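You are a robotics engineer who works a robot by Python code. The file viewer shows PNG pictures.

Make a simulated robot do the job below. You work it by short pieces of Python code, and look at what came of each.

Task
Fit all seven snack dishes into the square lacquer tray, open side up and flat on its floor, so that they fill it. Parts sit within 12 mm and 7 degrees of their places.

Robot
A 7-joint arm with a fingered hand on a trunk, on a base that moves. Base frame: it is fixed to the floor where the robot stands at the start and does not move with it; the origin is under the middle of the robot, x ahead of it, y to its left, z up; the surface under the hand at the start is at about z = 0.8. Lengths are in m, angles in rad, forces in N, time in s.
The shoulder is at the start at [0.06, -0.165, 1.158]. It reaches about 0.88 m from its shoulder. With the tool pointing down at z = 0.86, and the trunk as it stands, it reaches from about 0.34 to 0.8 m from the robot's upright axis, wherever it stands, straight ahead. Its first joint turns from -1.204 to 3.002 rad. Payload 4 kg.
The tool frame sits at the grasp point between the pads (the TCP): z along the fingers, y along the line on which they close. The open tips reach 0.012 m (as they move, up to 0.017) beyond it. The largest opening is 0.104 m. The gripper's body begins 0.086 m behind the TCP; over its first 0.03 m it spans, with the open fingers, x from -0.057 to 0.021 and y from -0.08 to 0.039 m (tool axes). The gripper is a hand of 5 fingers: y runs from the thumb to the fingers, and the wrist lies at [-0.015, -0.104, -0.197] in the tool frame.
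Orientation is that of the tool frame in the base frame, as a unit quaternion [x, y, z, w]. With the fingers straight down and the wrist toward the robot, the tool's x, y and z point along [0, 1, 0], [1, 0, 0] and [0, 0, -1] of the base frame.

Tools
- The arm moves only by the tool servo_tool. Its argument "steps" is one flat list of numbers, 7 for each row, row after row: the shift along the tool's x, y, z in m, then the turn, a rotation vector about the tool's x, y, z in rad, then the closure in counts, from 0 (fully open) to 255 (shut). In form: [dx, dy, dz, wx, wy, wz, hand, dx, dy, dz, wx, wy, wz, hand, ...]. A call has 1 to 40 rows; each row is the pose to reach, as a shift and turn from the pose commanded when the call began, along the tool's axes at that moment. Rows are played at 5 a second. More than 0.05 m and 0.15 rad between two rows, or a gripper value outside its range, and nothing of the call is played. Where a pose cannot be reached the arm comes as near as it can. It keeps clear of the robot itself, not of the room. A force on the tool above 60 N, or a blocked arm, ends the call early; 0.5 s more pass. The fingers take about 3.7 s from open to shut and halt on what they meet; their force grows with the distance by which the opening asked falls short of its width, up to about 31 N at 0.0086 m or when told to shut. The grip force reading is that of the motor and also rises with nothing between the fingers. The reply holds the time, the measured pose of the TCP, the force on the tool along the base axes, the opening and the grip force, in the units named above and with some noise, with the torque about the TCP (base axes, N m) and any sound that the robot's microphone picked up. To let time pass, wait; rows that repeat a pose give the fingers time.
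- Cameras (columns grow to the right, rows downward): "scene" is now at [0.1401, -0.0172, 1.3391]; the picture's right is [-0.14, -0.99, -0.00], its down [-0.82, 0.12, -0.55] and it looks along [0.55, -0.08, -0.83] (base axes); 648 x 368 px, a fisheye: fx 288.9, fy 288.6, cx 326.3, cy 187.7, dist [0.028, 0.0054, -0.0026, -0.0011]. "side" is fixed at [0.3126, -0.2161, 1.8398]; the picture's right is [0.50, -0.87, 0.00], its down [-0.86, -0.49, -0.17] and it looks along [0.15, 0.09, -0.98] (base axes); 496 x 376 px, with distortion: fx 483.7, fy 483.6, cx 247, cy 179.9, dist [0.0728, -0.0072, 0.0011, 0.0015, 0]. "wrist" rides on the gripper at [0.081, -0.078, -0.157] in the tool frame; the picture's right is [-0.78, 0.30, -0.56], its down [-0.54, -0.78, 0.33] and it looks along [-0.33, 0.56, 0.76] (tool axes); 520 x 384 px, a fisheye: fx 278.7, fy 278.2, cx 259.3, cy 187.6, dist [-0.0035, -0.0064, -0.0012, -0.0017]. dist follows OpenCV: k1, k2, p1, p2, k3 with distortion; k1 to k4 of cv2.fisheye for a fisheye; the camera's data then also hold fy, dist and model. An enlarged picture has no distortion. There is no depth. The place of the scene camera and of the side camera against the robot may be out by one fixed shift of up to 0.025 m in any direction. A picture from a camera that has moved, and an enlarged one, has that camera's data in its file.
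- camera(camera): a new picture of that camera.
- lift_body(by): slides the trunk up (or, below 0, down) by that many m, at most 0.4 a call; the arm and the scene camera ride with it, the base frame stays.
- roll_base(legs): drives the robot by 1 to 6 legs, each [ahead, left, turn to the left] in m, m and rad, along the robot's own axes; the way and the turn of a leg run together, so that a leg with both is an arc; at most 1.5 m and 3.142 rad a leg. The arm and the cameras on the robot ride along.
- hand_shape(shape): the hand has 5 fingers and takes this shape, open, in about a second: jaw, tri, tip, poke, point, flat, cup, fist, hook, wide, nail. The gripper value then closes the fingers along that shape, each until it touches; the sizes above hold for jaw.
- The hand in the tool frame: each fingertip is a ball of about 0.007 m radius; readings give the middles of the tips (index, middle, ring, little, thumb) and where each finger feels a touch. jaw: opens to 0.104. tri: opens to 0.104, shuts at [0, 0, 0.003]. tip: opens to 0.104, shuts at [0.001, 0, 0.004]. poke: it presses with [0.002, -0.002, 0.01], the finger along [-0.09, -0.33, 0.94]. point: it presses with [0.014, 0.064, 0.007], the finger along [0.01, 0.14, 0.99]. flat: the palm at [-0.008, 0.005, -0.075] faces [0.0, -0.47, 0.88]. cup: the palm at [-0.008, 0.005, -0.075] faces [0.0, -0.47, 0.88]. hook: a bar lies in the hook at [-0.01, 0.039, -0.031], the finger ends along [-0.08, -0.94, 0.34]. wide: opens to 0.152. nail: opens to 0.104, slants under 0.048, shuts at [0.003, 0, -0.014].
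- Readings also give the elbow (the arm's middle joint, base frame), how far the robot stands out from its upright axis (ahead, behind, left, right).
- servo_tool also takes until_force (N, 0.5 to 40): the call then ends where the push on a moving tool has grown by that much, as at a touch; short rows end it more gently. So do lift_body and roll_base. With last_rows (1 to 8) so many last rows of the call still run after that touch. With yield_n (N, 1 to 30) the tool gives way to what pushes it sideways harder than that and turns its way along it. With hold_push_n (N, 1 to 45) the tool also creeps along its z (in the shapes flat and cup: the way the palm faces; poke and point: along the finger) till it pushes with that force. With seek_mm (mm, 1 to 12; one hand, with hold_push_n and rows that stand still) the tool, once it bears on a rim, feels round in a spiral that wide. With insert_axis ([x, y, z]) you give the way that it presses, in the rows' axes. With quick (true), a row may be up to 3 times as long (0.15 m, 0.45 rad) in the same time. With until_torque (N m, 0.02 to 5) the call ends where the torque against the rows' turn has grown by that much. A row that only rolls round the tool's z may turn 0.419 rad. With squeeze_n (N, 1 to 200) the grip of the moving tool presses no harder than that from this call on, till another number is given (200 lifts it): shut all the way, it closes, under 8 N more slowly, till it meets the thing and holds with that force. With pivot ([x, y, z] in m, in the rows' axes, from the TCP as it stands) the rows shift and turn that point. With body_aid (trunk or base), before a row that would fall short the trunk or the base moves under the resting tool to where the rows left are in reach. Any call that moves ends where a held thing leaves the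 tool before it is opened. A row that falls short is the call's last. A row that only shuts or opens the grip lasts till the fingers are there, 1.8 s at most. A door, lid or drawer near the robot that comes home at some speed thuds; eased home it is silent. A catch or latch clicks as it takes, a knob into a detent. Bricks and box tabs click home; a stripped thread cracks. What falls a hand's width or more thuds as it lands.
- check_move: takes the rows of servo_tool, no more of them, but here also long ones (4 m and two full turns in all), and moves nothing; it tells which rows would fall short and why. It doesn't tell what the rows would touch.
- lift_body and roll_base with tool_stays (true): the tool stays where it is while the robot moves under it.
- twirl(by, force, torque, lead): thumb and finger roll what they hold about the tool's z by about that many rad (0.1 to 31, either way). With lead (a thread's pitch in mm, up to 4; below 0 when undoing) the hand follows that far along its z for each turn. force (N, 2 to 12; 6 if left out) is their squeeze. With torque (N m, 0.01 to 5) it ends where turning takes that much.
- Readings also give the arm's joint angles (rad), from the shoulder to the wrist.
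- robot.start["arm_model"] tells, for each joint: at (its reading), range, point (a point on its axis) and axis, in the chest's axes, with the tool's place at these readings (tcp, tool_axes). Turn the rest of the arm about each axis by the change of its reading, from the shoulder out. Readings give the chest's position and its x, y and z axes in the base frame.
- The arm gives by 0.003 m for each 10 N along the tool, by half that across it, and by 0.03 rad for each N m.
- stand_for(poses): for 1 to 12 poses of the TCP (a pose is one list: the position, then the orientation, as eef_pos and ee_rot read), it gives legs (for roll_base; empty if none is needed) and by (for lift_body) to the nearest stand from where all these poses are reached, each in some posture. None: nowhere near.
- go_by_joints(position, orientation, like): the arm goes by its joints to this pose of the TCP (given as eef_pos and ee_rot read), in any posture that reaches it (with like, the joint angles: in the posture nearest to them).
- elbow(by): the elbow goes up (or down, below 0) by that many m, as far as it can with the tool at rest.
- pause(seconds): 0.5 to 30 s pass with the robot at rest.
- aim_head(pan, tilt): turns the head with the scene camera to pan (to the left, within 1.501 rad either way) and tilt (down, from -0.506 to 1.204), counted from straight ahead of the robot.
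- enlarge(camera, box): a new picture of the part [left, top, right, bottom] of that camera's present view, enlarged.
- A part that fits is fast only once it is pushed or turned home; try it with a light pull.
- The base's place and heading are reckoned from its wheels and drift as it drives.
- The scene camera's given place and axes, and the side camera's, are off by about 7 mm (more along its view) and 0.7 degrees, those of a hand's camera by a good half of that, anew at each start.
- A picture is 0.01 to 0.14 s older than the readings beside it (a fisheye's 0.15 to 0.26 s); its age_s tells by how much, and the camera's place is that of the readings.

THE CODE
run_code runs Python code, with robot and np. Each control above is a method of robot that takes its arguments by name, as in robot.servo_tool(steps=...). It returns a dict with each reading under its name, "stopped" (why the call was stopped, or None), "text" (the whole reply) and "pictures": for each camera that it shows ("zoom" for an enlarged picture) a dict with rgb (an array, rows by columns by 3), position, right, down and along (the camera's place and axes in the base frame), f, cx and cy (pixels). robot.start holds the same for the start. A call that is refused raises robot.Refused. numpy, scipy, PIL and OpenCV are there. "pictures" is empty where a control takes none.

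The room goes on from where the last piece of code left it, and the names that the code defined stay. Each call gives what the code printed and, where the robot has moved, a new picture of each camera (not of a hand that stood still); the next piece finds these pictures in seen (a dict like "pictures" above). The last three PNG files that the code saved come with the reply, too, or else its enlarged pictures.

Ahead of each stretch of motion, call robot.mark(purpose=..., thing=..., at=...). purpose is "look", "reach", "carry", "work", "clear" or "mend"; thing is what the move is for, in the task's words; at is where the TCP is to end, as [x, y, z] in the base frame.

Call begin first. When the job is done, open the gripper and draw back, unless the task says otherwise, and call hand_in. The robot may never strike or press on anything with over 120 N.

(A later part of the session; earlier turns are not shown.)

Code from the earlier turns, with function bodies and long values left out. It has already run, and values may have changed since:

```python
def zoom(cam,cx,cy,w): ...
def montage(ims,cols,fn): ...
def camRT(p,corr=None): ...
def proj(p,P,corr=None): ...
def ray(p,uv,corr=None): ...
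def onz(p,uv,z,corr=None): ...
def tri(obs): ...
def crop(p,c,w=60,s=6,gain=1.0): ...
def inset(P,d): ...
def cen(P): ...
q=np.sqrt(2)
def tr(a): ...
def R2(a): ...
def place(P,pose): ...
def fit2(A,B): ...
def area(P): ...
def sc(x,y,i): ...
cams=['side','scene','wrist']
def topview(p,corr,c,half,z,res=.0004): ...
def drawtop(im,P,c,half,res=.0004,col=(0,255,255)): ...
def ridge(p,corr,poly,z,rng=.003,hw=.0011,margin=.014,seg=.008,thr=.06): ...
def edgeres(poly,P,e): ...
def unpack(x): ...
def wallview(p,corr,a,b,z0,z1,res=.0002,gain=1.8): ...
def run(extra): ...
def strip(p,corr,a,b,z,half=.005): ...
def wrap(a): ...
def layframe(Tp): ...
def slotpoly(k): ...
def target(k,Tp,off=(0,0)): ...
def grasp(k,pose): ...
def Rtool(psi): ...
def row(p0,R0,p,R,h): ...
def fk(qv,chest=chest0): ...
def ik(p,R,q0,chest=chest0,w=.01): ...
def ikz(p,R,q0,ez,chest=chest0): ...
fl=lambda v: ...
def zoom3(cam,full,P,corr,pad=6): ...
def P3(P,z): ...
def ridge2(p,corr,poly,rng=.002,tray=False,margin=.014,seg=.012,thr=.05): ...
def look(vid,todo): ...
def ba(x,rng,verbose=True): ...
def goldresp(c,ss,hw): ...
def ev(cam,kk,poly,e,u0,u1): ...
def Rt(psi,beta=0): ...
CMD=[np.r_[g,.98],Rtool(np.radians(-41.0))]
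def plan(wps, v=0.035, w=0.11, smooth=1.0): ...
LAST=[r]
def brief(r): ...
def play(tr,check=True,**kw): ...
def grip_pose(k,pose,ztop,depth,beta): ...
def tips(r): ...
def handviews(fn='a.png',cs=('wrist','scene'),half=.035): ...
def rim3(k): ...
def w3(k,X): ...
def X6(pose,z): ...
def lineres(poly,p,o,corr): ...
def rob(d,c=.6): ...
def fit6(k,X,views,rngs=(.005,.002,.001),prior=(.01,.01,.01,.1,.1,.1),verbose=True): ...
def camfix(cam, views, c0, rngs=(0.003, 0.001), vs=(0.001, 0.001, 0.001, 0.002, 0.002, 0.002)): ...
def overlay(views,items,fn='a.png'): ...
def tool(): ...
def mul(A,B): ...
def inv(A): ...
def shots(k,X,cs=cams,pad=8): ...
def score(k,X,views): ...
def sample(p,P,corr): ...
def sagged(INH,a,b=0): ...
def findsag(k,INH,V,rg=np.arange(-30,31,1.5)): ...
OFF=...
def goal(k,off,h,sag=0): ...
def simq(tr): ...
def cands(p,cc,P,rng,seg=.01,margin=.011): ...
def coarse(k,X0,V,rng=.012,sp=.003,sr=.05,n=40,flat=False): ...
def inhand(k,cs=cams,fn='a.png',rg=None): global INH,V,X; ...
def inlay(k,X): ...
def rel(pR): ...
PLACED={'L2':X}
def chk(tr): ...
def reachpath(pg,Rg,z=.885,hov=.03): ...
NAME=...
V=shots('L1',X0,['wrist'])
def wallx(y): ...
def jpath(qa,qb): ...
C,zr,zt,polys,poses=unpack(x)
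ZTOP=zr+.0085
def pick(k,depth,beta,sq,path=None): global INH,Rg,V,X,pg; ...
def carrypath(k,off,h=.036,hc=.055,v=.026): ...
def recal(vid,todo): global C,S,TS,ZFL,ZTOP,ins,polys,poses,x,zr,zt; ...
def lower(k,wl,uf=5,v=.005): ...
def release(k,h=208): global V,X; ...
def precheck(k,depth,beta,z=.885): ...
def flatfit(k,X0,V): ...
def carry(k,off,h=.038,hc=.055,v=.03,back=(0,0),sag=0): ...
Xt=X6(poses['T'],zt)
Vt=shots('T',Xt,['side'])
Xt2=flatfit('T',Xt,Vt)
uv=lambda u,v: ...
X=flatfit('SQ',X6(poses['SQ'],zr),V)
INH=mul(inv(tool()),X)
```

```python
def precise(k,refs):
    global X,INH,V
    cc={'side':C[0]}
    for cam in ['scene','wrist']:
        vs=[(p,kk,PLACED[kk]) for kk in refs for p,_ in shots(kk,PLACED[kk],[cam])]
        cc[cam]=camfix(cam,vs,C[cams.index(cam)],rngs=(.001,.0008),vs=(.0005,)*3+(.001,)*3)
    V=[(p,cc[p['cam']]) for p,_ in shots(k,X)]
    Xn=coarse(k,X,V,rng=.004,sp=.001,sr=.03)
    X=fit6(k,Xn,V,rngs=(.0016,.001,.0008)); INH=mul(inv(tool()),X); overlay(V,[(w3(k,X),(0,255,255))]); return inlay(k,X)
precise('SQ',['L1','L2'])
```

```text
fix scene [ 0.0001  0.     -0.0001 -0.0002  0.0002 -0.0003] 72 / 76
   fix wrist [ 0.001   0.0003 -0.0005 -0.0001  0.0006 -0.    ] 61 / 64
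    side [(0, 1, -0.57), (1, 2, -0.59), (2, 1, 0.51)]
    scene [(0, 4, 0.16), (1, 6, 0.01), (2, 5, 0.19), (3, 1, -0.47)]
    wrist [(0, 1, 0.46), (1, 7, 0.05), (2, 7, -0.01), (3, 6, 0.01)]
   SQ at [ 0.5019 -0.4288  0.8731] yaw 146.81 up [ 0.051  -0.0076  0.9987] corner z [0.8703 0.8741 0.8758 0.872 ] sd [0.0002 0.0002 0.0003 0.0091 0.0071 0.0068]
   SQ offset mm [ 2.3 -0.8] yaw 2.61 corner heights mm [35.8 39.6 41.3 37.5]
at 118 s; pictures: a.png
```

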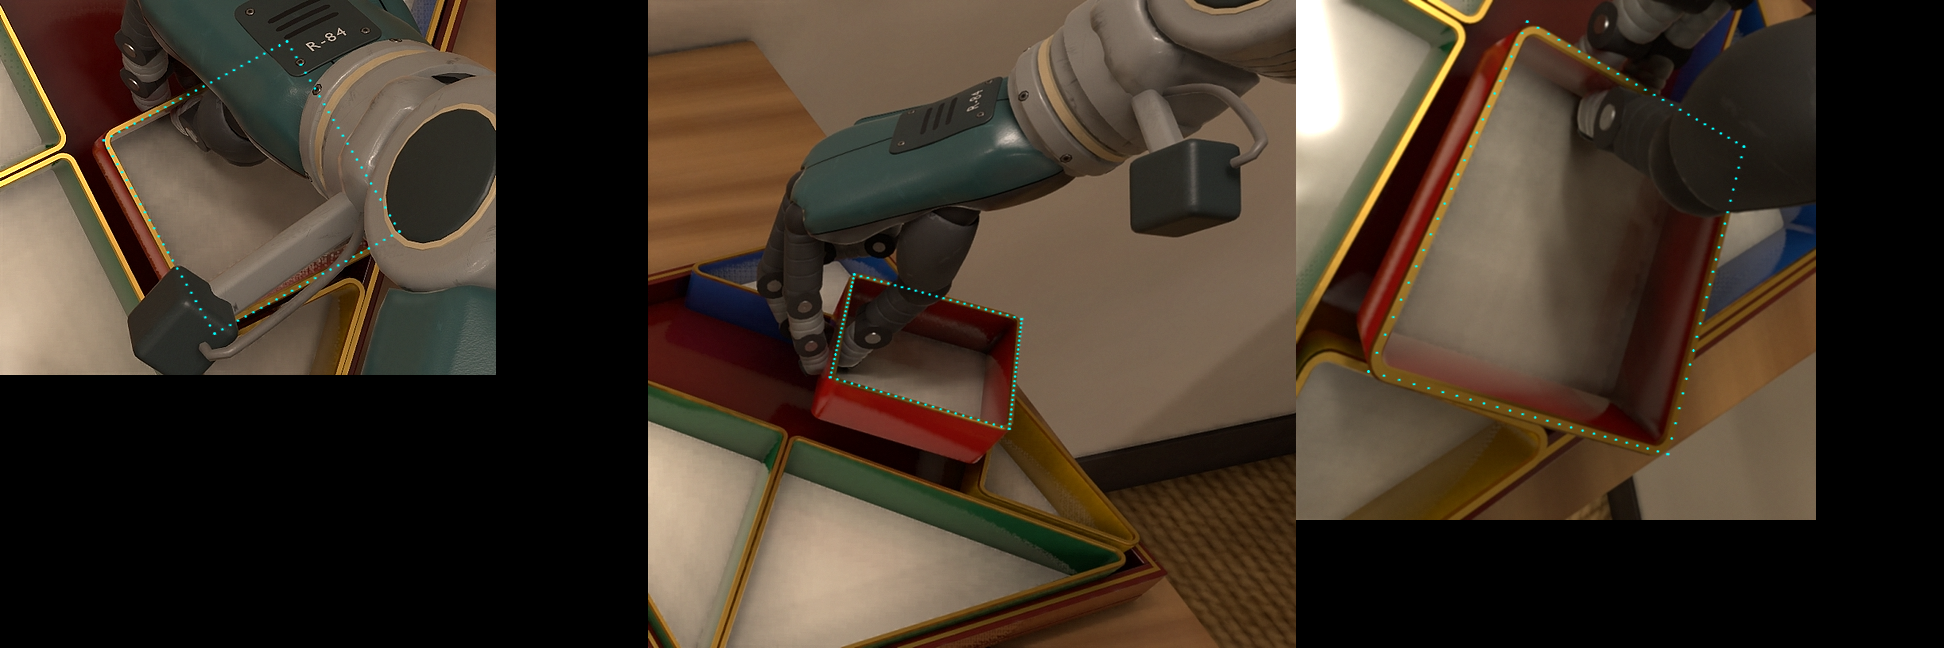

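```python
r=lower('SQ',[(uv(1.8,-2),.03),(uv(1.8,0),.01),(uv(1.8,2.5),.001)],uf=4)
LAST[0]=robot.pause(seconds=.5); print(LAST[0].get('mean force'))
inhand('SQ'); inlay('SQ',X)
```

```text
{'stopped': None, 'time_s': 121.1, 'eef_pos': [0.5231, -0.3982, 0.8251], 'contact_force': [-0.3, -0.4, -0.4], 'wrist_torque': [0.04, -0.03, -0.01], 'gripper_width': 0.0, 'grasp_force': 21.8, 'joint angles': [1.232, 1.288, -1.473, 1.431, 1.901, -0.958, -0.932]} ['touch: [[0.0114, 0.0004, 0.0053], [-0.0092, 0.0012, 0.0035], -, -, [0.0012, -0.0025, 0.0017]]', "joints allow a turn about the tool's z of: [3.491, -2.269]"]
  off cmd mm [-0.4  1.   0.7] deg [0.31 0.09 0.06]
[-0.43, 0.03, -1.41]
    side [(0, 2, 0.0), (1, 6, -0.19), (2, 4, 0.08)]
    scene [(0, 6, -0.04), (1, 7, 0.02), (2, 7, 0.04), (3, 4, 0.22)]
    wrist [(0, 0, 1.13), (1, 7, 0.1), (2, 0, -1.44), (3, 6, -0.11)]
   SQ at [ 0.4993 -0.4315  0.8353] yaw 144.38 up [-0.0076  0.0033  1.    ] corner z [0.8357 0.835  0.8349 0.8355] sd [0.0002 0.0002 0.0003 0.0068 0.0059 0.0048]
   turned in hand [-0.0824 -0.5937 -0.0414] tcp in dish [-0.0003 -0.041  -0.0116] [-0.     -0.0409 -0.0105]
   SQ offset mm [0.1 2.2] yaw 0.16 corner heights mm [1.2 0.5 0.4 1. ]
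at 122 s; pictures: scene, wrist, side, a.png
```

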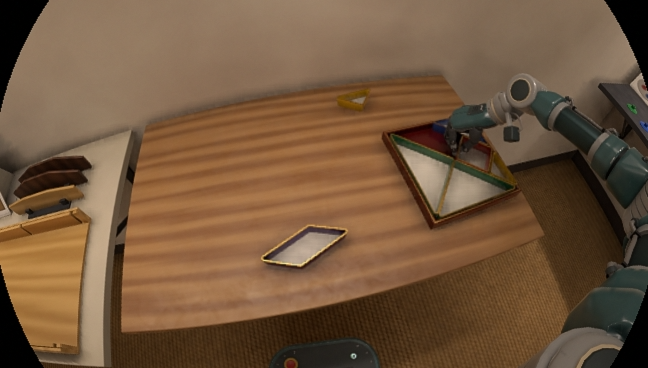

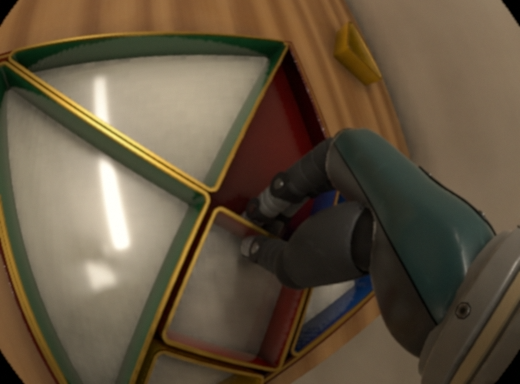

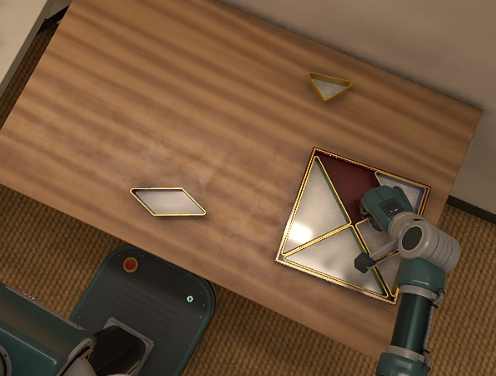

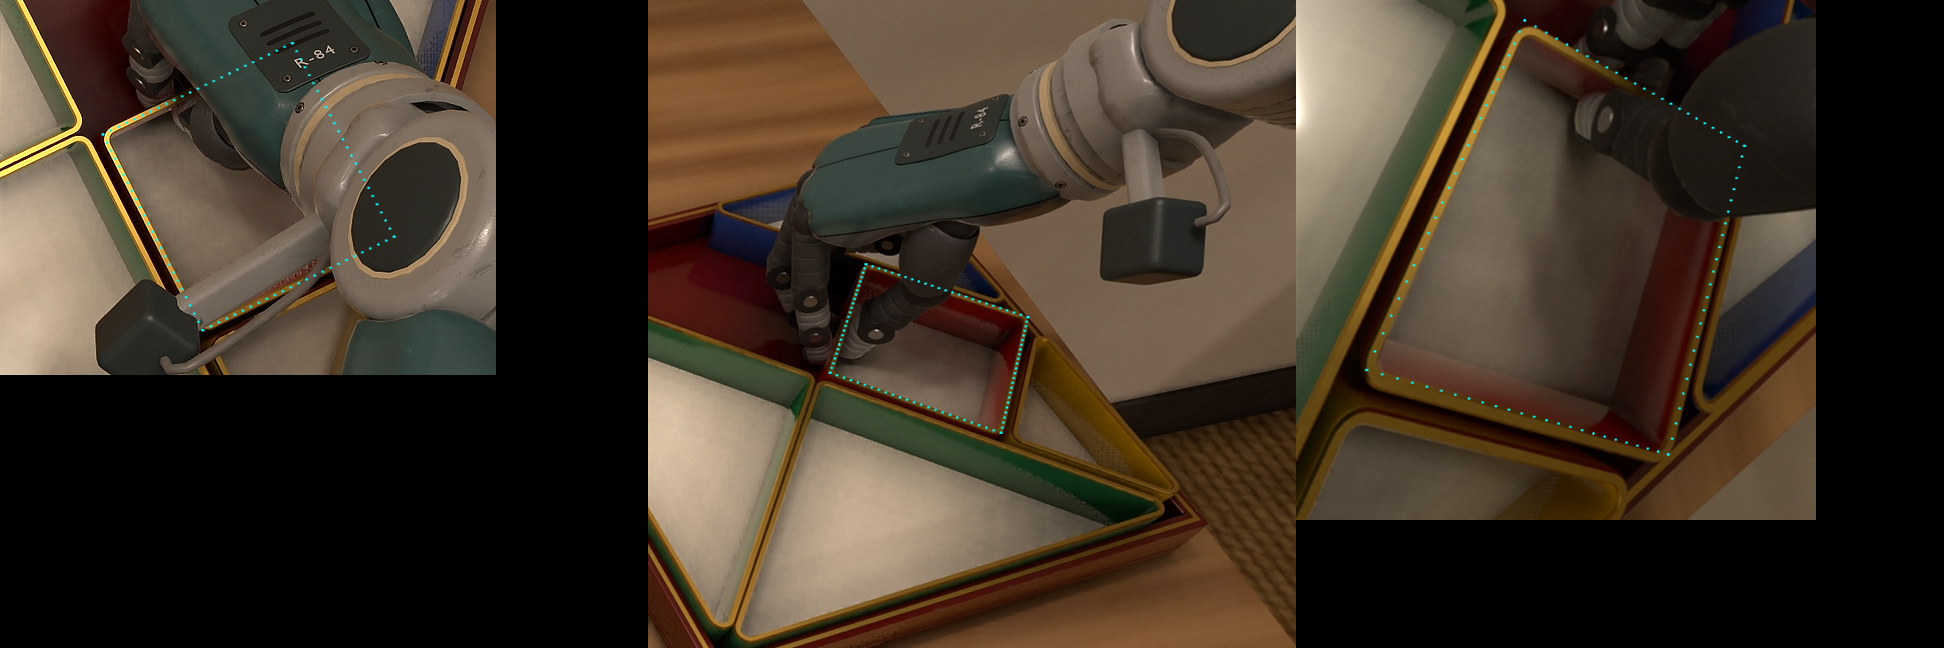

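```python
r=lower('SQ',[(uv(1.8,3.3),-.0001)],uf=4,v=.002)
release('SQ',212)
r=play(plan([(CMD[0]+[0,0,.04],CMD[1],212,.018)],smooth=.8))
assert precheck('S1',.011,-4)
pick('S1',.011,-4,16)
X=flatfit('S1',X6(poses['S1'],zr),V); INH=mul(inv(tool()),X); print(inv(INH)[0])
```

```text
{'stopped': None, 'time_s': 122.7, 'eef_pos': [0.5228, -0.4015, 0.8234], 'contact_force': [-0.2, -0.8, 0.4], 'wrist_torque': [0.03, -0.03, -0.03], 'gripper_width': 0.0, 'grasp_force': 22.1, 'joint angles': [1.23, 1.285, -1.47, 1.419, 1.908, -0.965, -0.932]} ['touch: [[0.0104, 0.001, 0.0056], [-0.0106, 0.0015, 0.0041], -, -, [0.0009, -0.0018, 0.0031]]', "joints allow a turn about the tool's z of: [3.491, -2.094]"]
  off cmd mm [ 0.4 -1.  -0.1] deg [ 0.3   0.17 -0.18]
{'stopped': None, 'time_s': 124.2, 'eef_pos': [0.5226, -0.4011, 0.8234], 'contact_force': [-0.1, 0.1, 0.1], 'wrist_torque': [-0.01, 0.01, -0.02], 'gripper_width': 0.0186, 'grasp_force': 0.1, 'joint angles': [1.23, 1.285, -1.471, 1.421, 1.904, -0.965, -0.929]} ['mean force: [0.1, -0.12, 0.51]', "joints allow a turn about the tool's z of: [3.491, -2.094]"]
  off cmd mm [ 0.2 -0.6 -0.1] deg [ 0.3   0.17 -0.18]
    side [(0, 3, 0.19), (1, 2, 0.44), (2, 3, 0.05)]
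    scene [(0, 7, 0.01), (1, 7, 0.03), (2, 7, -0.1), (3, 4, -0.19)]
    wrist [(0, 3, -0.1), (1, 7, -0.09), (2, 1, 0.49), (3, 5, 0.21)]
   SQ at [ 0.498  -0.4333  0.835 ] yaw 144.68 up [ 0.0019 -0.0114  0.9999] corner z [0.835  0.8357 0.835  0.8344] sd [0.0002 0.0002 0.0003 0.0067 0.0056 0.005 ]
   SQ offset mm [-1.5  3.8] yaw 0.45 corner heights mm [ 0.5  1.2  0.5 -0.1]
{'stopped': None, 'time_s': 125.4, 'eef_pos': [0.5225, -0.4005, 0.8662], 'contact_force': [0.0, -0.5, -0.9], 'wrist_torque': [-0.02, 0.01, 0.0], 'gripper_width': 0.0183, 'grasp_force': 0.0, 'joint angles': [1.288, 1.312, -1.429, 1.461, 1.881, -1.054, -0.874]} ["joints allow a turn about the tool's z of: [3.491, -2.269]"]
  off cmd mm [0.1 0.  2.7] deg [ 0.15  0.1  -0.17]
S1 every row is in reach
{'stopped': None, 'time_s': 128.3, 'eef_pos': [0.7505, -0.184, 0.8477], 'contact_force': [0.1, -0.2, -0.6], 'wrist_torque': [-0.01, 0.02, 0.0], 'gripper_width': 0.0198, 'grasp_force': 0.0, 'joint angles': [1.41, 0.52, -1.557, 0.89, 1.417, -0.857, 0.152]} ["joints allow a turn about the tool's z of: [1.396, -0.524]"]
  off cmd mm [-0.7  1.4 -0.8] deg [ 0.2  -0.05  0.28]
    wrist [(0, 0, 0.81), (1, 6, 0.09), (2, 4, 0.04)]
   S1 at [ 0.7335 -0.189   0.8258] yaw -30.5 up [ 0.0001 -0.0001  1.    ] corner z [0.8258 0.8258 0.8258] sd [0.0002 0.0004 0.0003 0.002  0.002  0.0071]
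   seen shift mm [-1.1  0.7 -0.2]
{'stopped': None, 'time_s': 129.9, 'eef_pos': [0.7537, -0.1859, 0.8169], 'contact_force': [0.6, 0.5, 0.4], 'wrist_torque': [-0.02, -0.02, -0.01], 'gripper_width': 0.0198, 'grasp_force': 0.1, 'joint angles': [1.361, 0.487, -1.548, 0.822, 1.41, -0.819, 0.126]} ["joints allow a turn about the tool's z of: [1.222, -0.349]"]
  off cmd mm [ 1.8  1.  -2.4] deg [-0.14  0.15  0.09]
{'stopped': None, 'time_s': 131.6, 'eef_pos': [0.7536, -0.1861, 0.8169], 'contact_force': [0.3, -0.1, -0.1], 'wrist_torque': [0.01, -0.01, -0.01], 'gripper_width': 0.0003, 'grasp_force': 16.9, 'joint angles': [1.361, 0.487, -1.548, 0.824, 1.41, -0.819, 0.127]} ['mean force: [0.07, 0.14, -0.04]', 'touch: [[0.0076, 0.0011, 0.004], [-0.0081, 0.0003, 0.0026], -, -, [0.0002, -0.0028, 0.0025]]', "joints allow a turn about the tool's z of: [1.222, -0.349]"]
  off cmd mm [ 1.7  0.8 -2.4] deg [-0.05  0.08  0.09]
[[0.008, 0.0053, 0.0038], [-0.0094, 0.0043, 0.0033], [-0.0248, -0.0064, -0.0616], [-0.0368, -0.0069, -0.0667], [-0.0002, -0.0075, 0.0015]]
    side [(2, 6, -0.12)]
    scene [(0, 2, 0.04), (1, 4, -0.01), (2, 1, -0.26)]
    wrist [(0, 3, -0.05), (1, 2, -0.2), (2, 4, 0.26)]
   S1 at [ 0.7339 -0.1885  0.8277] yaw -35.12 up [0.08   0.0164 0.9967] corner z [0.8307 0.8264 0.8261] sd [0.0003 0.0003 0.0005 0.0165 0.0224 0.0137]
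   turned in hand [4.7005 0.3705 4.495 ] tcp in dish [ 0.0146  0.0128 -0.0091] [ 0.0153  0.0138 -0.0091]
    side [(2, 5, -0.08)]
    scene [(0, 4, 0.07), (1, 1, 0.83), (2, 1, 0.09)]
    wrist [(0, 0, -0.92), (1, 2, -0.05), (2, 0, 0.45)]
   S1 at [ 0.7346 -0.1888  0.8264] yaw -34.01 up [ 0.0002 -0.0001  1.    ] corner z [0.8264 0.8264 0.8264] sd [0.0002 0.0003 0.0002 0.002  0.002  0.007 ]
[ 0.0142  0.0129 -0.0095]
at 132 s; pictures: scene, wrist, side, a.png
```

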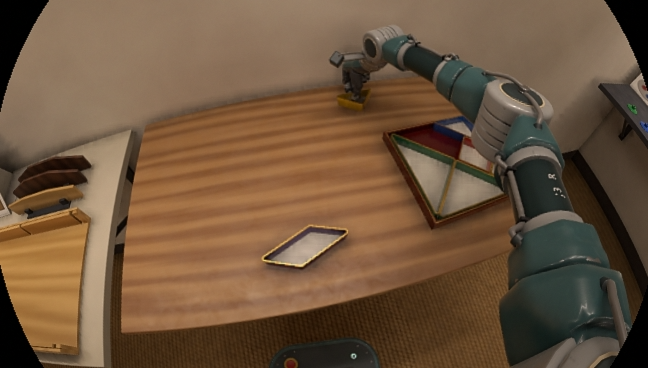

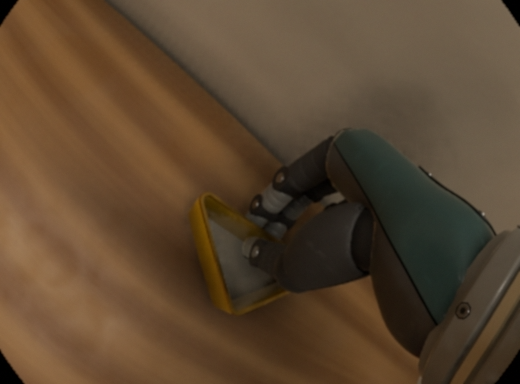

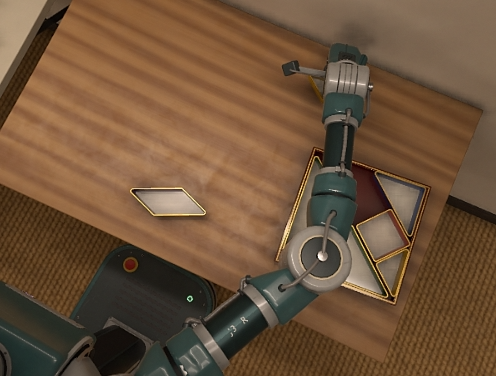

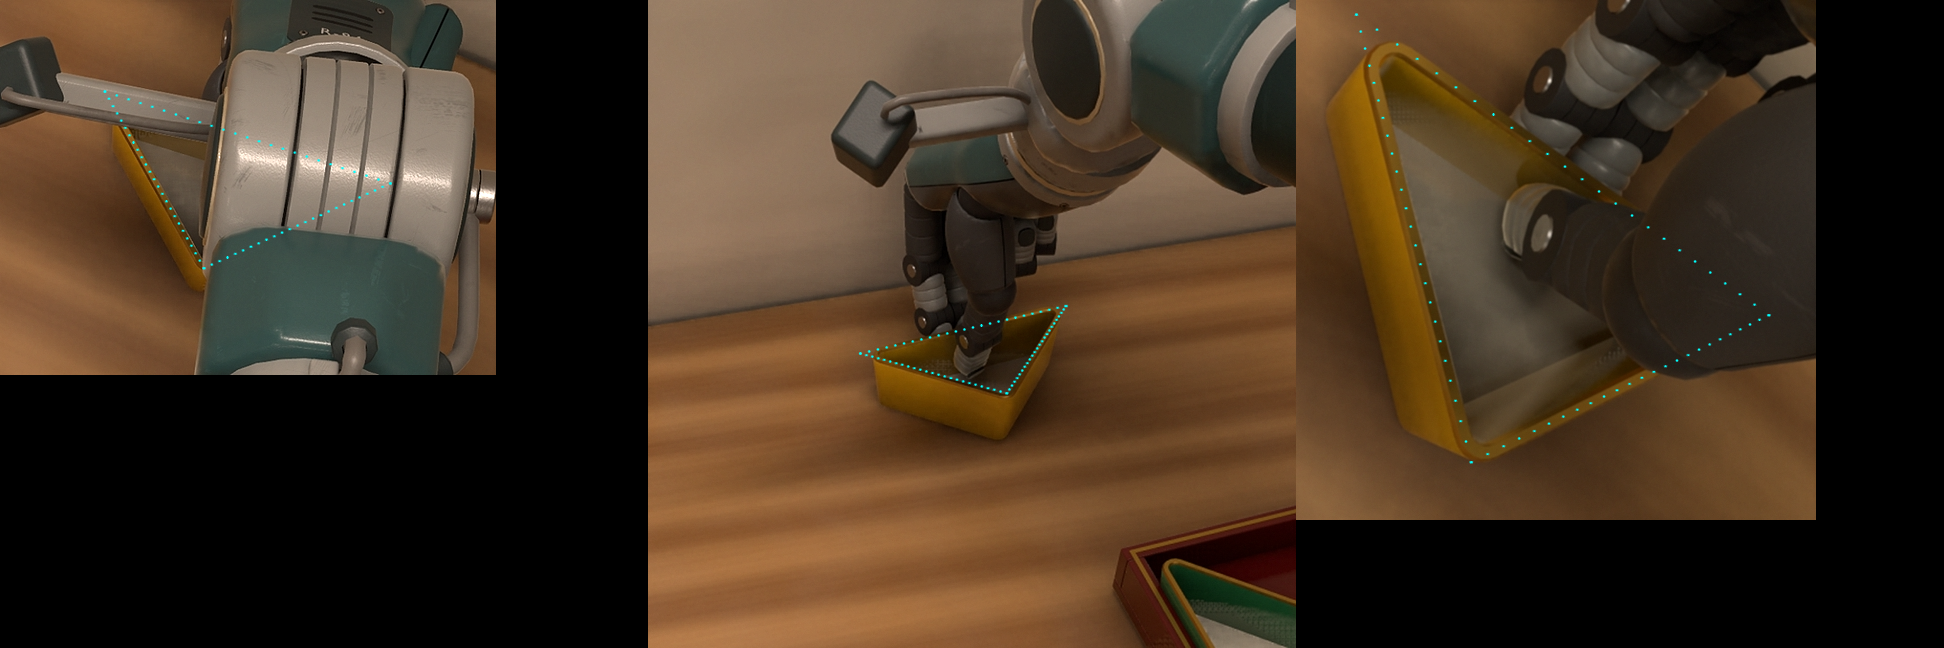

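```python
OFF['S1']=uv(2.2,3.8)
carry('S1',(-.001,-.002),back=(-.012,-.005),sag=0,h=.039)
inhand('S1',rg=np.arange(-6,7,1.5)); inlay('S1',X)
precise('S1',['L1','L2'])
```

```text
{'stopped': None, 'time_s': 135.5, 'eef_pos': [0.5523, -0.3647, 0.8633], 'contact_force': [-0.2, -1.4, 0.3], 'wrist_torque': [0.01, -0.02, -0.01], 'gripper_width': 0.0, 'grasp_force': 16.3, 'joint angles': [1.382, 1.311, -1.578, 1.672, 1.388, -0.824, 0.201]} ['touch: [[0.0079, 0.0012, 0.0037], [-0.0078, -0.0001, 0.0031], -, -, [0.0001, -0.003, 0.0019]]', "joints allow a turn about the tool's z of: [3.142, -2.618]"]
  off cmd mm [-0.3 -0.7 -0.7] deg [0.02 0.08 0.05]
[[0.008, 0.0053, 0.0038], [-0.0086, 0.0034, 0.0035], [-0.0255, -0.0052, -0.0651], [-0.0373, -0.0059, -0.0701], [-0.0002, -0.0075, 0.0015]]
[0.5523, -0.3647, 0.8633] [0.32, 0.11, -0.45]
   sag -3.0 8.43
    side [(1, 4, 0.03), (2, 4, -0.19)]
    scene [(0, 6, -0.02), (1, 3, -0.0), (2, 6, -0.04)]
    wrist [(0, 3, -0.04), (1, 6, -0.05), (2, 6, 0.22)]
   S1 at [ 0.5331 -0.3661  0.8726] yaw -36.05 up [0.0244 0.0129 0.9996] corner z [0.8735 0.8726 0.8716] sd [0.0002 0.0003 0.0004 0.0127 0.0154 0.0071]
   turned in hand [ 1.4467 -0.4303  0.3419] tcp in dish [ 0.0142  0.0129 -0.0095] [ 0.0148  0.0127 -0.0088]
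   S1 offset mm [-1.  -1.6] yaw -0.26 corner heights mm [39.  38.1 37.1]
   fix scene [ 0.0002 -0.      0.0002 -0.0003  0.     -0.0007] 70 / 76
   fix wrist [-0.     -0.0002 -0.0009  0.0003 -0.0006 -0.0007] 57 / 71
    side [(1, 4, -0.01), (2, 4, -0.06)]
    scene [(0, 6, 0.0), (1, 3, 0.03), (2, 6, -0.01)]
    wrist [(0, 3, -0.08), (1, 6, -0.03), (2, 6, 0.04)]
   S1 at [ 0.533  -0.366   0.8728] yaw -36.1 up [0.0271 0.0158 0.9995] corner z [0.8739 0.8729 0.8717] sd [0.0002 0.0003 0.0004 0.0123 0.0151 0.0069]
   S1 offset mm [-0.8 -1.5] yaw -0.32 corner heights mm [39.4 38.4 37.2]
at 136 s; pictures: scene, wrist, side, a.png
```

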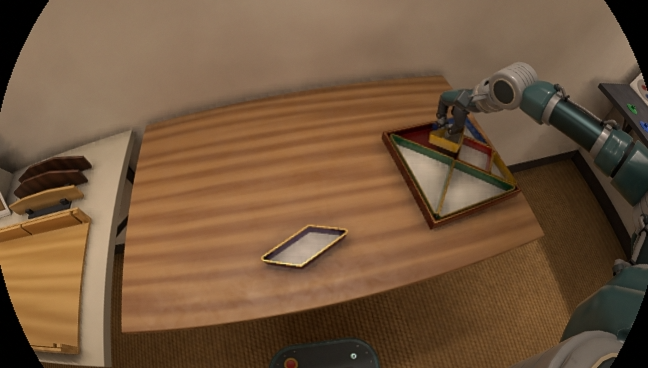

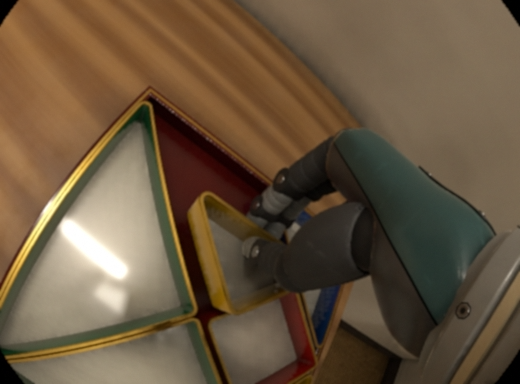

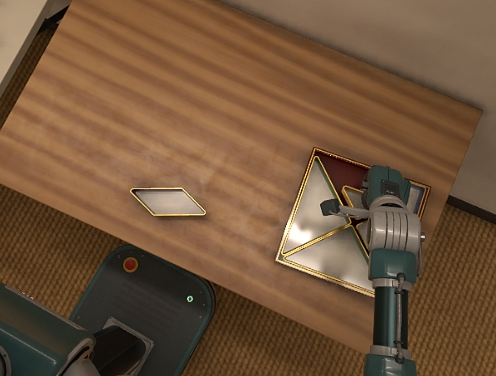

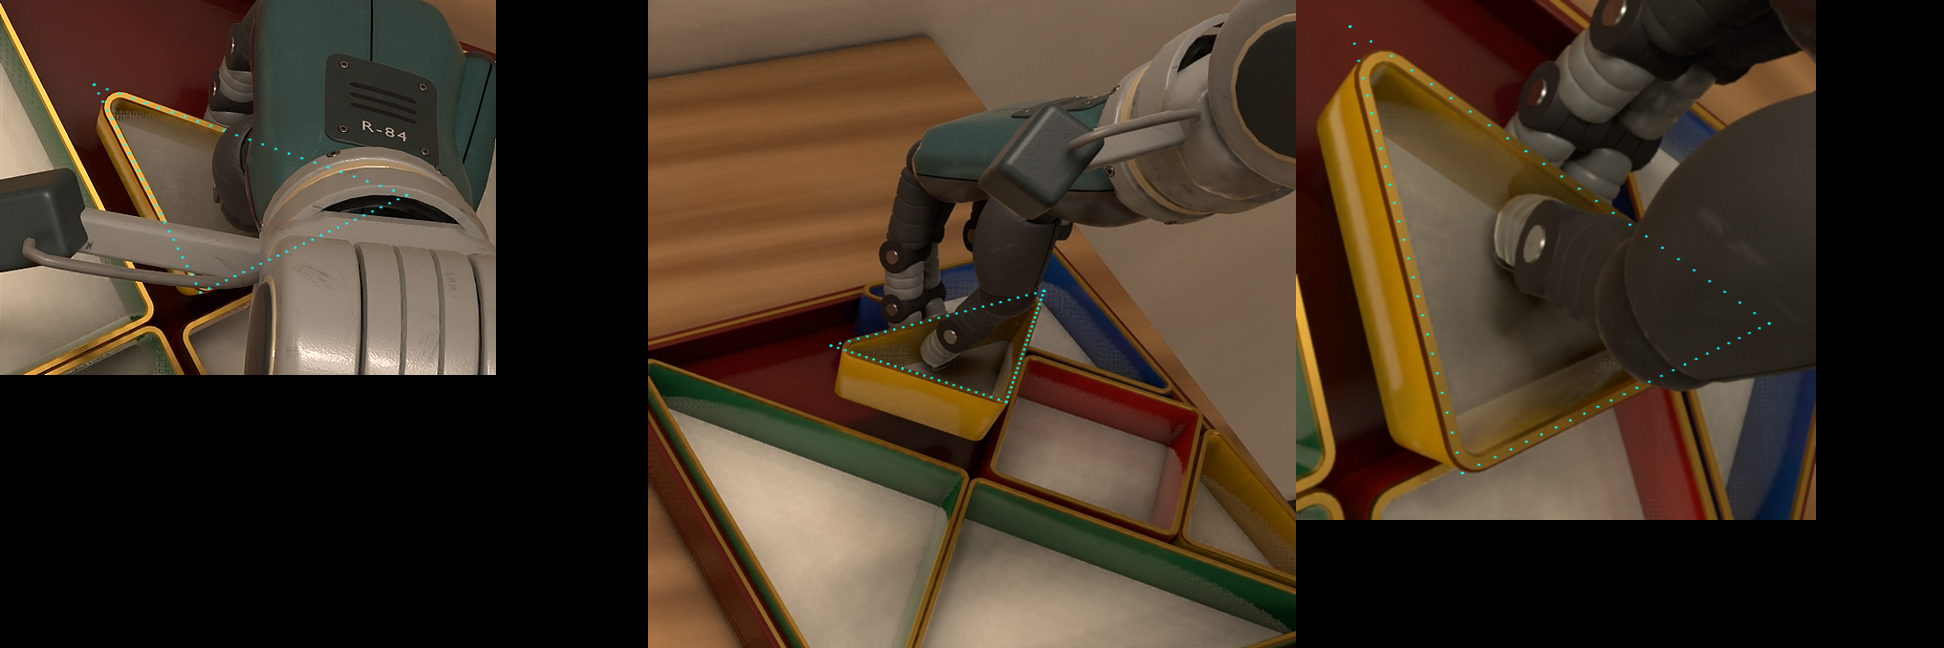

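```python
r=lower('S1',[((-.001,-.001),.028),((-.001,.002),.008),(OFF['S1'],.0003)],uf=4)
inhand('S1'); o,ya=inlay('S1',X)
```

```text
{'stopped': None, 'time_s': 138.3, 'eef_pos': [0.5474, -0.3644, 0.8265], 'contact_force': [-0.6, -0.4, -0.3], 'wrist_torque': [0.01, -0.02, 0.06], 'gripper_width': 0.0, 'grasp_force': 15.9, 'joint angles': [1.3, 1.312, -1.599, 1.663, 1.347, -0.7, 0.215]} ['touch: [[0.0078, -0.0004, 0.0034], [-0.0076, 0.0006, 0.0034], -, -, [-0.0001, -0.0033, 0.0031]]', "joints allow a turn about the tool's z of: [2.967, -2.793]"]
  off cmd mm [ 0.1  0.6 -0. ] deg [-0.09  0.26 -0.28]
    side [(1, 2, -0.38), (2, 5, 0.05)]
    scene [(0, 6, -0.03), (2, 2, 0.03)]
    wrist [(0, 3, -0.12), (1, 6, 0.02), (2, 6, -0.14)]
   S1 at [ 0.5284 -0.3678  0.8336] yaw -36.24 up [-0.0107  0.0287  0.9995] corner z [0.8334 0.8354 0.8321] sd [0.0002 0.0004 0.0006 0.0201 0.0326 0.0116]
   turned in hand [-0.435  -1.6728  0.2184] tcp in dish [ 0.015   0.0127 -0.009 ] [ 0.0131  0.0141 -0.0072]
   S1 offset mm [-1.8  3.3] yaw -0.47 corner heights mm [-1.1  0.9 -2.4]
at 138 s; pictures: scene, wrist, side, a.png
```

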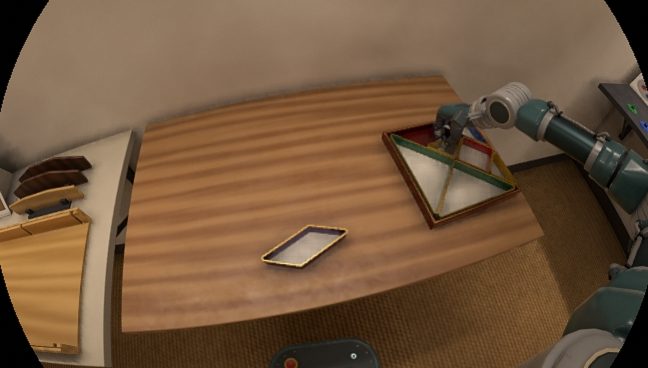

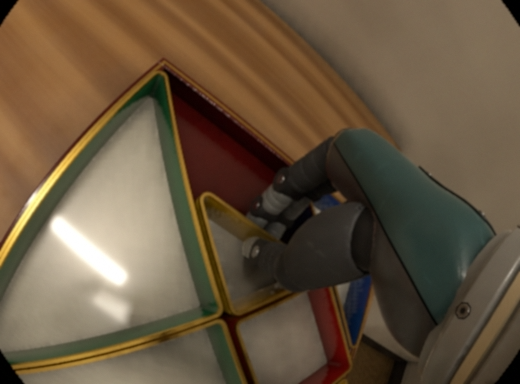

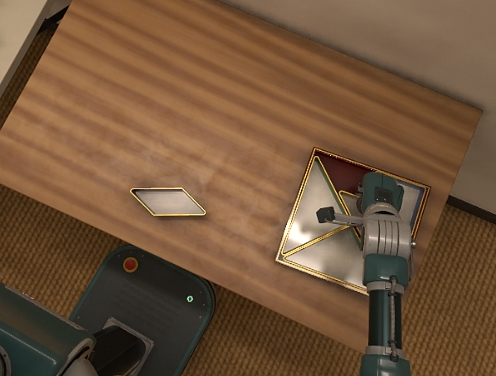

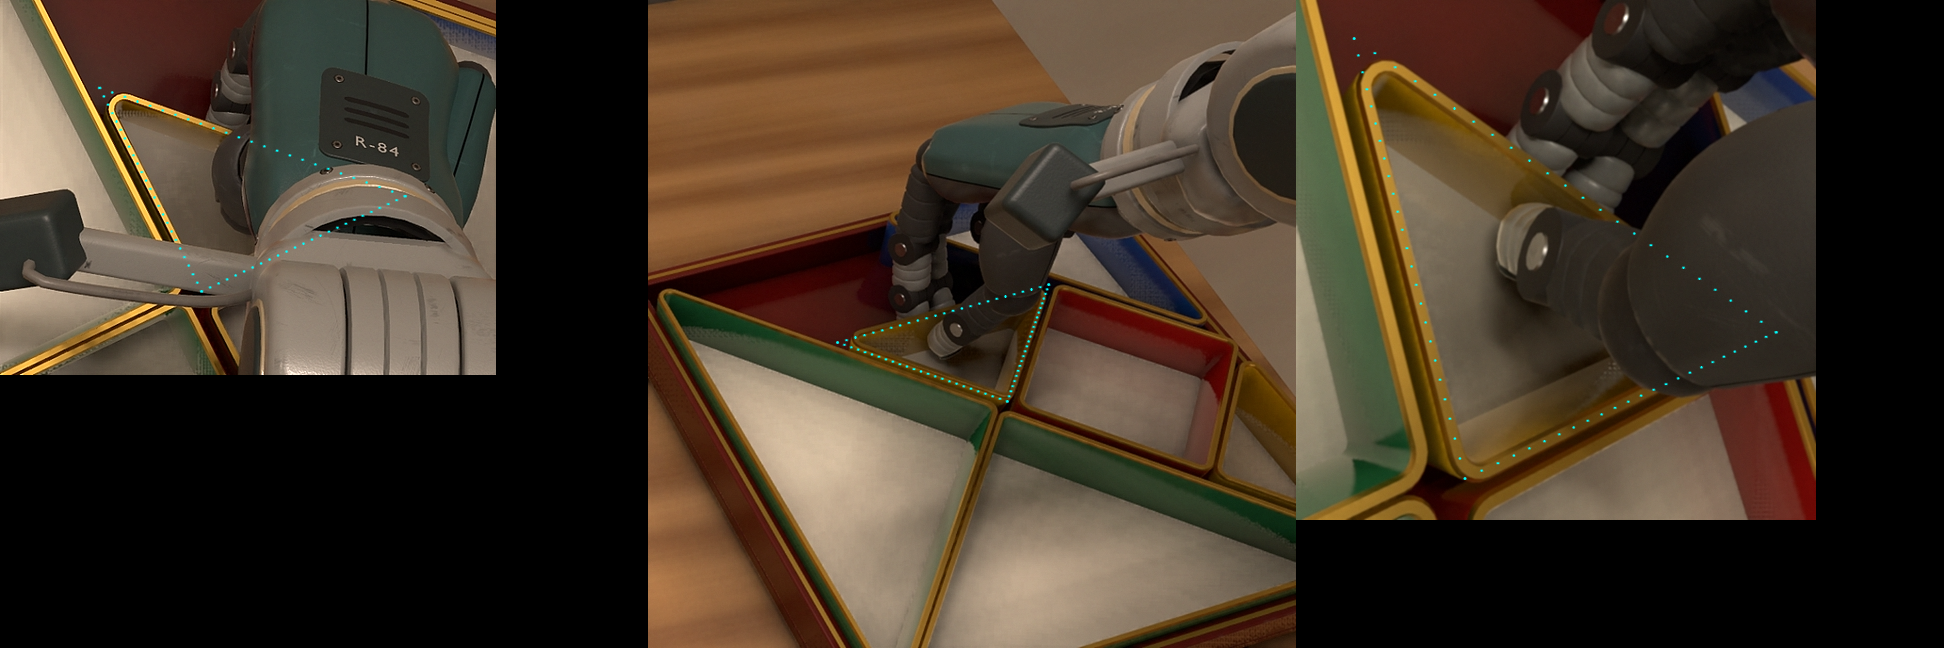

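```python
release('S1',212)
r=play(plan([(CMD[0]+[0,0,.04],CMD[1],212,.018)],smooth=.8))
assert precheck('P',.006,-7)
k='P'; pg,Rg=grip_pose(k,poses[k],zr,.006,-7)
robot.mark(purpose='reach',thing=NAME[k],at=fl(pg))
r=play(reachpath(pg,Rg,hov=.024)); assert r['stopped'] is None
X0=X6(poses[k],zr); V=shots(k,X0,['wrist']); X=flatfit(k,X0,V); print('seen shift',X[0]-X0[0]); assert np.linalg.norm(X[0]-X0[0])<.004
p,R=rel((pg,Rg)); p=(p+pg)/2; r=play(plan([(p,R,205,.012)],smooth=.7),until_force=6); assert r['stopped'] is None
print(pg,'tips under rim',zr-tips(r)[[0,1,4],2])
for kk in PLACED:
    Vk=shots(kk,PLACED[kk],['side']); X0k=X6(np.r_[PLACED[kk][0][:2],np.arctan2(PLACED[kk][1][1,0],PLACED[kk][1][0,0])],ZTOP)
    try: inlay(kk,fit6(kk,X0k,Vk,rngs=(.0012,.0008),prior=(.003,.003,.0001,.001,.001,.03),verbose=False))
    except Exception as e: print(kk,'hidden')
handviews()
```

```text
{'stopped': None, 'time_s': 139.8, 'eef_pos': [0.5475, -0.3646, 0.827], 'contact_force': [-0.1, -0.4, -0.4], 'wrist_torque': [-0.02, -0.01, 0.03], 'gripper_width': 0.0188, 'grasp_force': 0.1, 'joint angles': [1.302, 1.312, -1.599, 1.662, 1.347, -0.7, 0.215]} ['mean force: [-0.04, 0.0, -0.19]', "joints allow a turn about the tool's z of: [2.967, -2.793]"]
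  off cmd mm [0.2 0.4 0.5] deg [-0.09  0.26 -0.28]
    side [(1, 4, -0.05), (2, 5, 0.17)]
    scene [(0, 5, 0.05), (1, 1, -0.53), (2, 6, 0.02)]
    wrist [(0, 0, -0.67), (1, 3, 0.43), (2, 0, -0.6)]
   S1 at [ 0.5281 -0.367   0.8335] yaw -36.16 up [ 0.0296 -0.022   0.9993] corner z [0.8345 0.8317 0.8345] sd [0.0002 0.0003 0.0005 0.0141 0.0165 0.0082]
   S1 offset mm [-1.   3.5] yaw -0.39 corner heights mm [ 0.  -2.8  0. ]
{'stopped': None, 'time_s': 141.1, 'eef_pos': [0.5467, -0.3647, 0.8679], 'contact_force': [0.0, -0.9, -0.1], 'wrist_torque': [0.01, 0.0, 0.03], 'gripper_width': 0.0188, 'grasp_force': 0.1, 'joint angles': [1.354, 1.342, -1.546, 1.703, 1.384, -0.801, 0.199]} ["joints allow a turn about the tool's z of: [2.967, -2.793]"]
  off cmd mm [-0.6  0.3  1.4] deg [-0.09  0.26 -0.28]
P every row is in reach
{'stopped': None, 'time_s': 145.2, 'eef_pos': [0.3687, 0.0006, 0.846], 'contact_force': [-0.4, 0.0, -0.9], 'wrist_torque': [-0.01, -0.02, 0.03], 'gripper_width': 0.0213, 'grasp_force': 0.1, 'joint angles': [1.314, 0.703, -1.682, 2.372, 0.738, -1.332, 1.246]} ["joints allow a turn about the tool's z of: [1.745, -4.189]"]
  off cmd mm [-0.2  0.7 -1.5] deg [ 0.08 -0.02 -0.04]
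    wrist [(0, 7, -0.06), (1, 10, -0.01), (2, 3, -0.16), (3, 11, -0.05)]
   P at [ 0.3424 -0.0116  0.826 ] yaw -60.6 up [-0.0001  0.0004  1.    ] corner z [0.826 0.826 0.826 0.826] sd [0.0001 0.0002 0.0002 0.002  0.002  0.0021]
seen shift [-0.0023  0.0022  0.    ]
{'stopped': None, 'time_s': 146.8, 'eef_pos': [0.3689, -0.0002, 0.8255], 'contact_force': [-0.1, 0.2, -0.4], 'wrist_torque': [0.0, 0.0, -0.02], 'gripper_width': 0.0213, 'grasp_force': 0.0, 'joint angles': [1.265, 0.702, -1.712, 2.344, 0.67, -1.306, 1.246]} ["joints allow a turn about the tool's z of: [1.745, -4.014]"]
  off cmd mm [-0.1  0.3  1.3] deg [ 0.11 -0.14 -0.07]
[ 0.3689 -0.0001  0.8235] tips under rim [0.0066 0.007  0.0011]
   L2 offset mm [1.4 1.6] yaw -0.0 corner heights mm [-0. -0.  0.]
   L1 offset mm [3.6 1.5] yaw 0.03 corner heights mm [ 0.  0. -0.]
   S2 offset mm [-1.6  3. ] yaw -0.01 corner heights mm [0. 0. 0.]
   M offset mm [ 2.1 -1.2] yaw -0.01 corner heights mm [-0. -0. -0.]
   SQ offset mm [-2.1  3.5] yaw 0.41 corner heights mm [-0. -0. -0. -0.]
   S1 offset mm [-1.3  3.4] yaw -0.0 corner heights mm [ 0.  0. -0.]
at 147 s; pictures: scene, wrist, side, a.png
```

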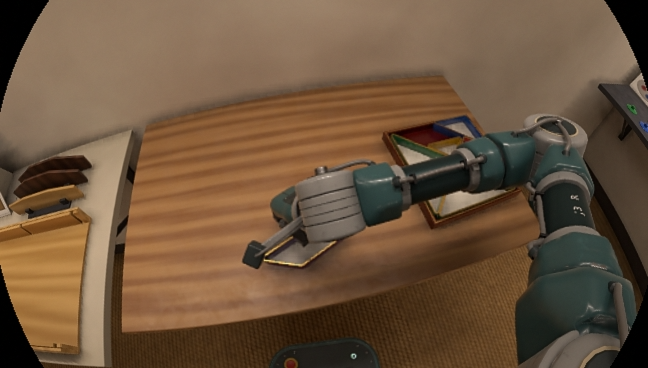

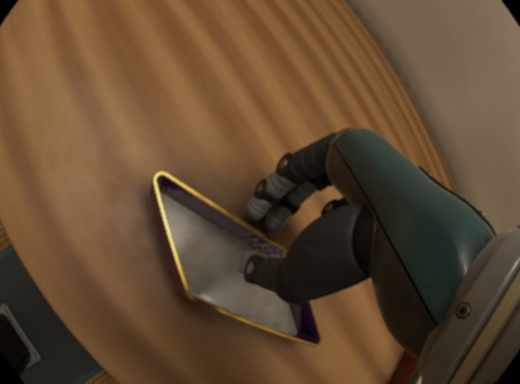

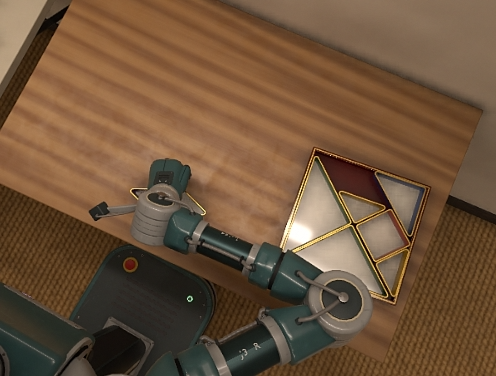

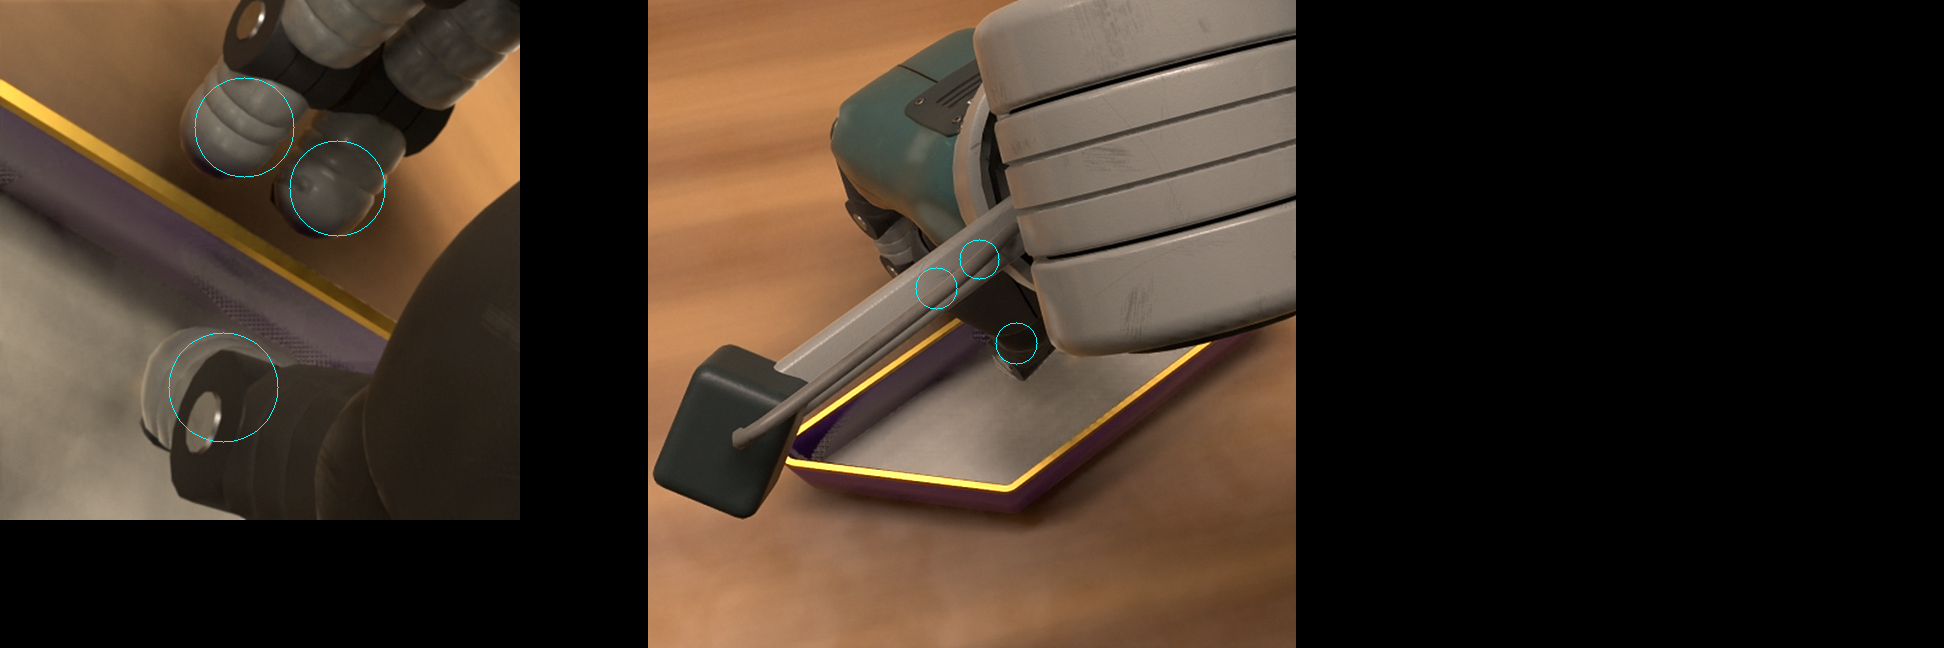

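```python
p=CMD[0]+[0,0,-.002]
r=play([(p,CMD[1],212),(p,CMD[1],255)],check=False,squeeze_n=22); print(r['fingertips'],'tips under rim',zr-tips(r)[[0,1,4],2])
INH=mul(inv(tool()),X0); inhand('P')
```

```text
{'stopped': None, 'time_s': 148.2, 'eef_pos': [0.3704, -0.001, 0.8217], 'contact_force': [0.2, -0.1, -0.4], 'wrist_torque': [0.01, -0.01, -0.03], 'gripper_width': 0.0002, 'grasp_force': 22.1, 'joint angles': [1.262, 0.703, -1.712, 2.34, 0.667, -1.3, 1.243]} ['touch: [[0.0086, 0.0007, 0.005], [-0.009, 0.0013, 0.0053], -, -, [0.0007, -0.002, 0.0029]]', "joints allow a turn about the tool's z of: [1.745, -4.189]"]
  off cmd mm [ 1.4 -0.5 -0.5] deg [ 0.17 -0.04 -0.08]
[[0.0088, 0.0062, 0.0052], [-0.0089, 0.0064, 0.0038], [-0.026, -0.0074, -0.0562], [-0.0356, -0.0081, -0.063], [-0.0006, -0.008, 0.0032]] tips under rim [0.0102 0.0089 0.0065]
    side [(0, 3, -0.08), (2, 7, -0.15), (3, 0, -0.71)]
    scene [(0, 6, -0.18), (1, 8, 0.05), (3, 0, -0.21)]
    wrist [(0, 0, -1.68), (1, 11, -0.06), (3, 8, 0.02)]
   P at [ 0.3437 -0.0152  0.828 ] yaw -60.57 up [0.0516 0.0353 0.998 ] corner z [0.8258 0.8295 0.8302 0.8264] sd [0.0001 0.0002 0.0006 0.0094 0.0176 0.0026]
   turned in hand [ 3.5717 -0.2941  0.1232] tcp in dish [ 0.0015  0.0286 -0.0043] [ 0.0007  0.0305 -0.0044]
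at 148 s; pictures: scene, wrist, side, a.png
```

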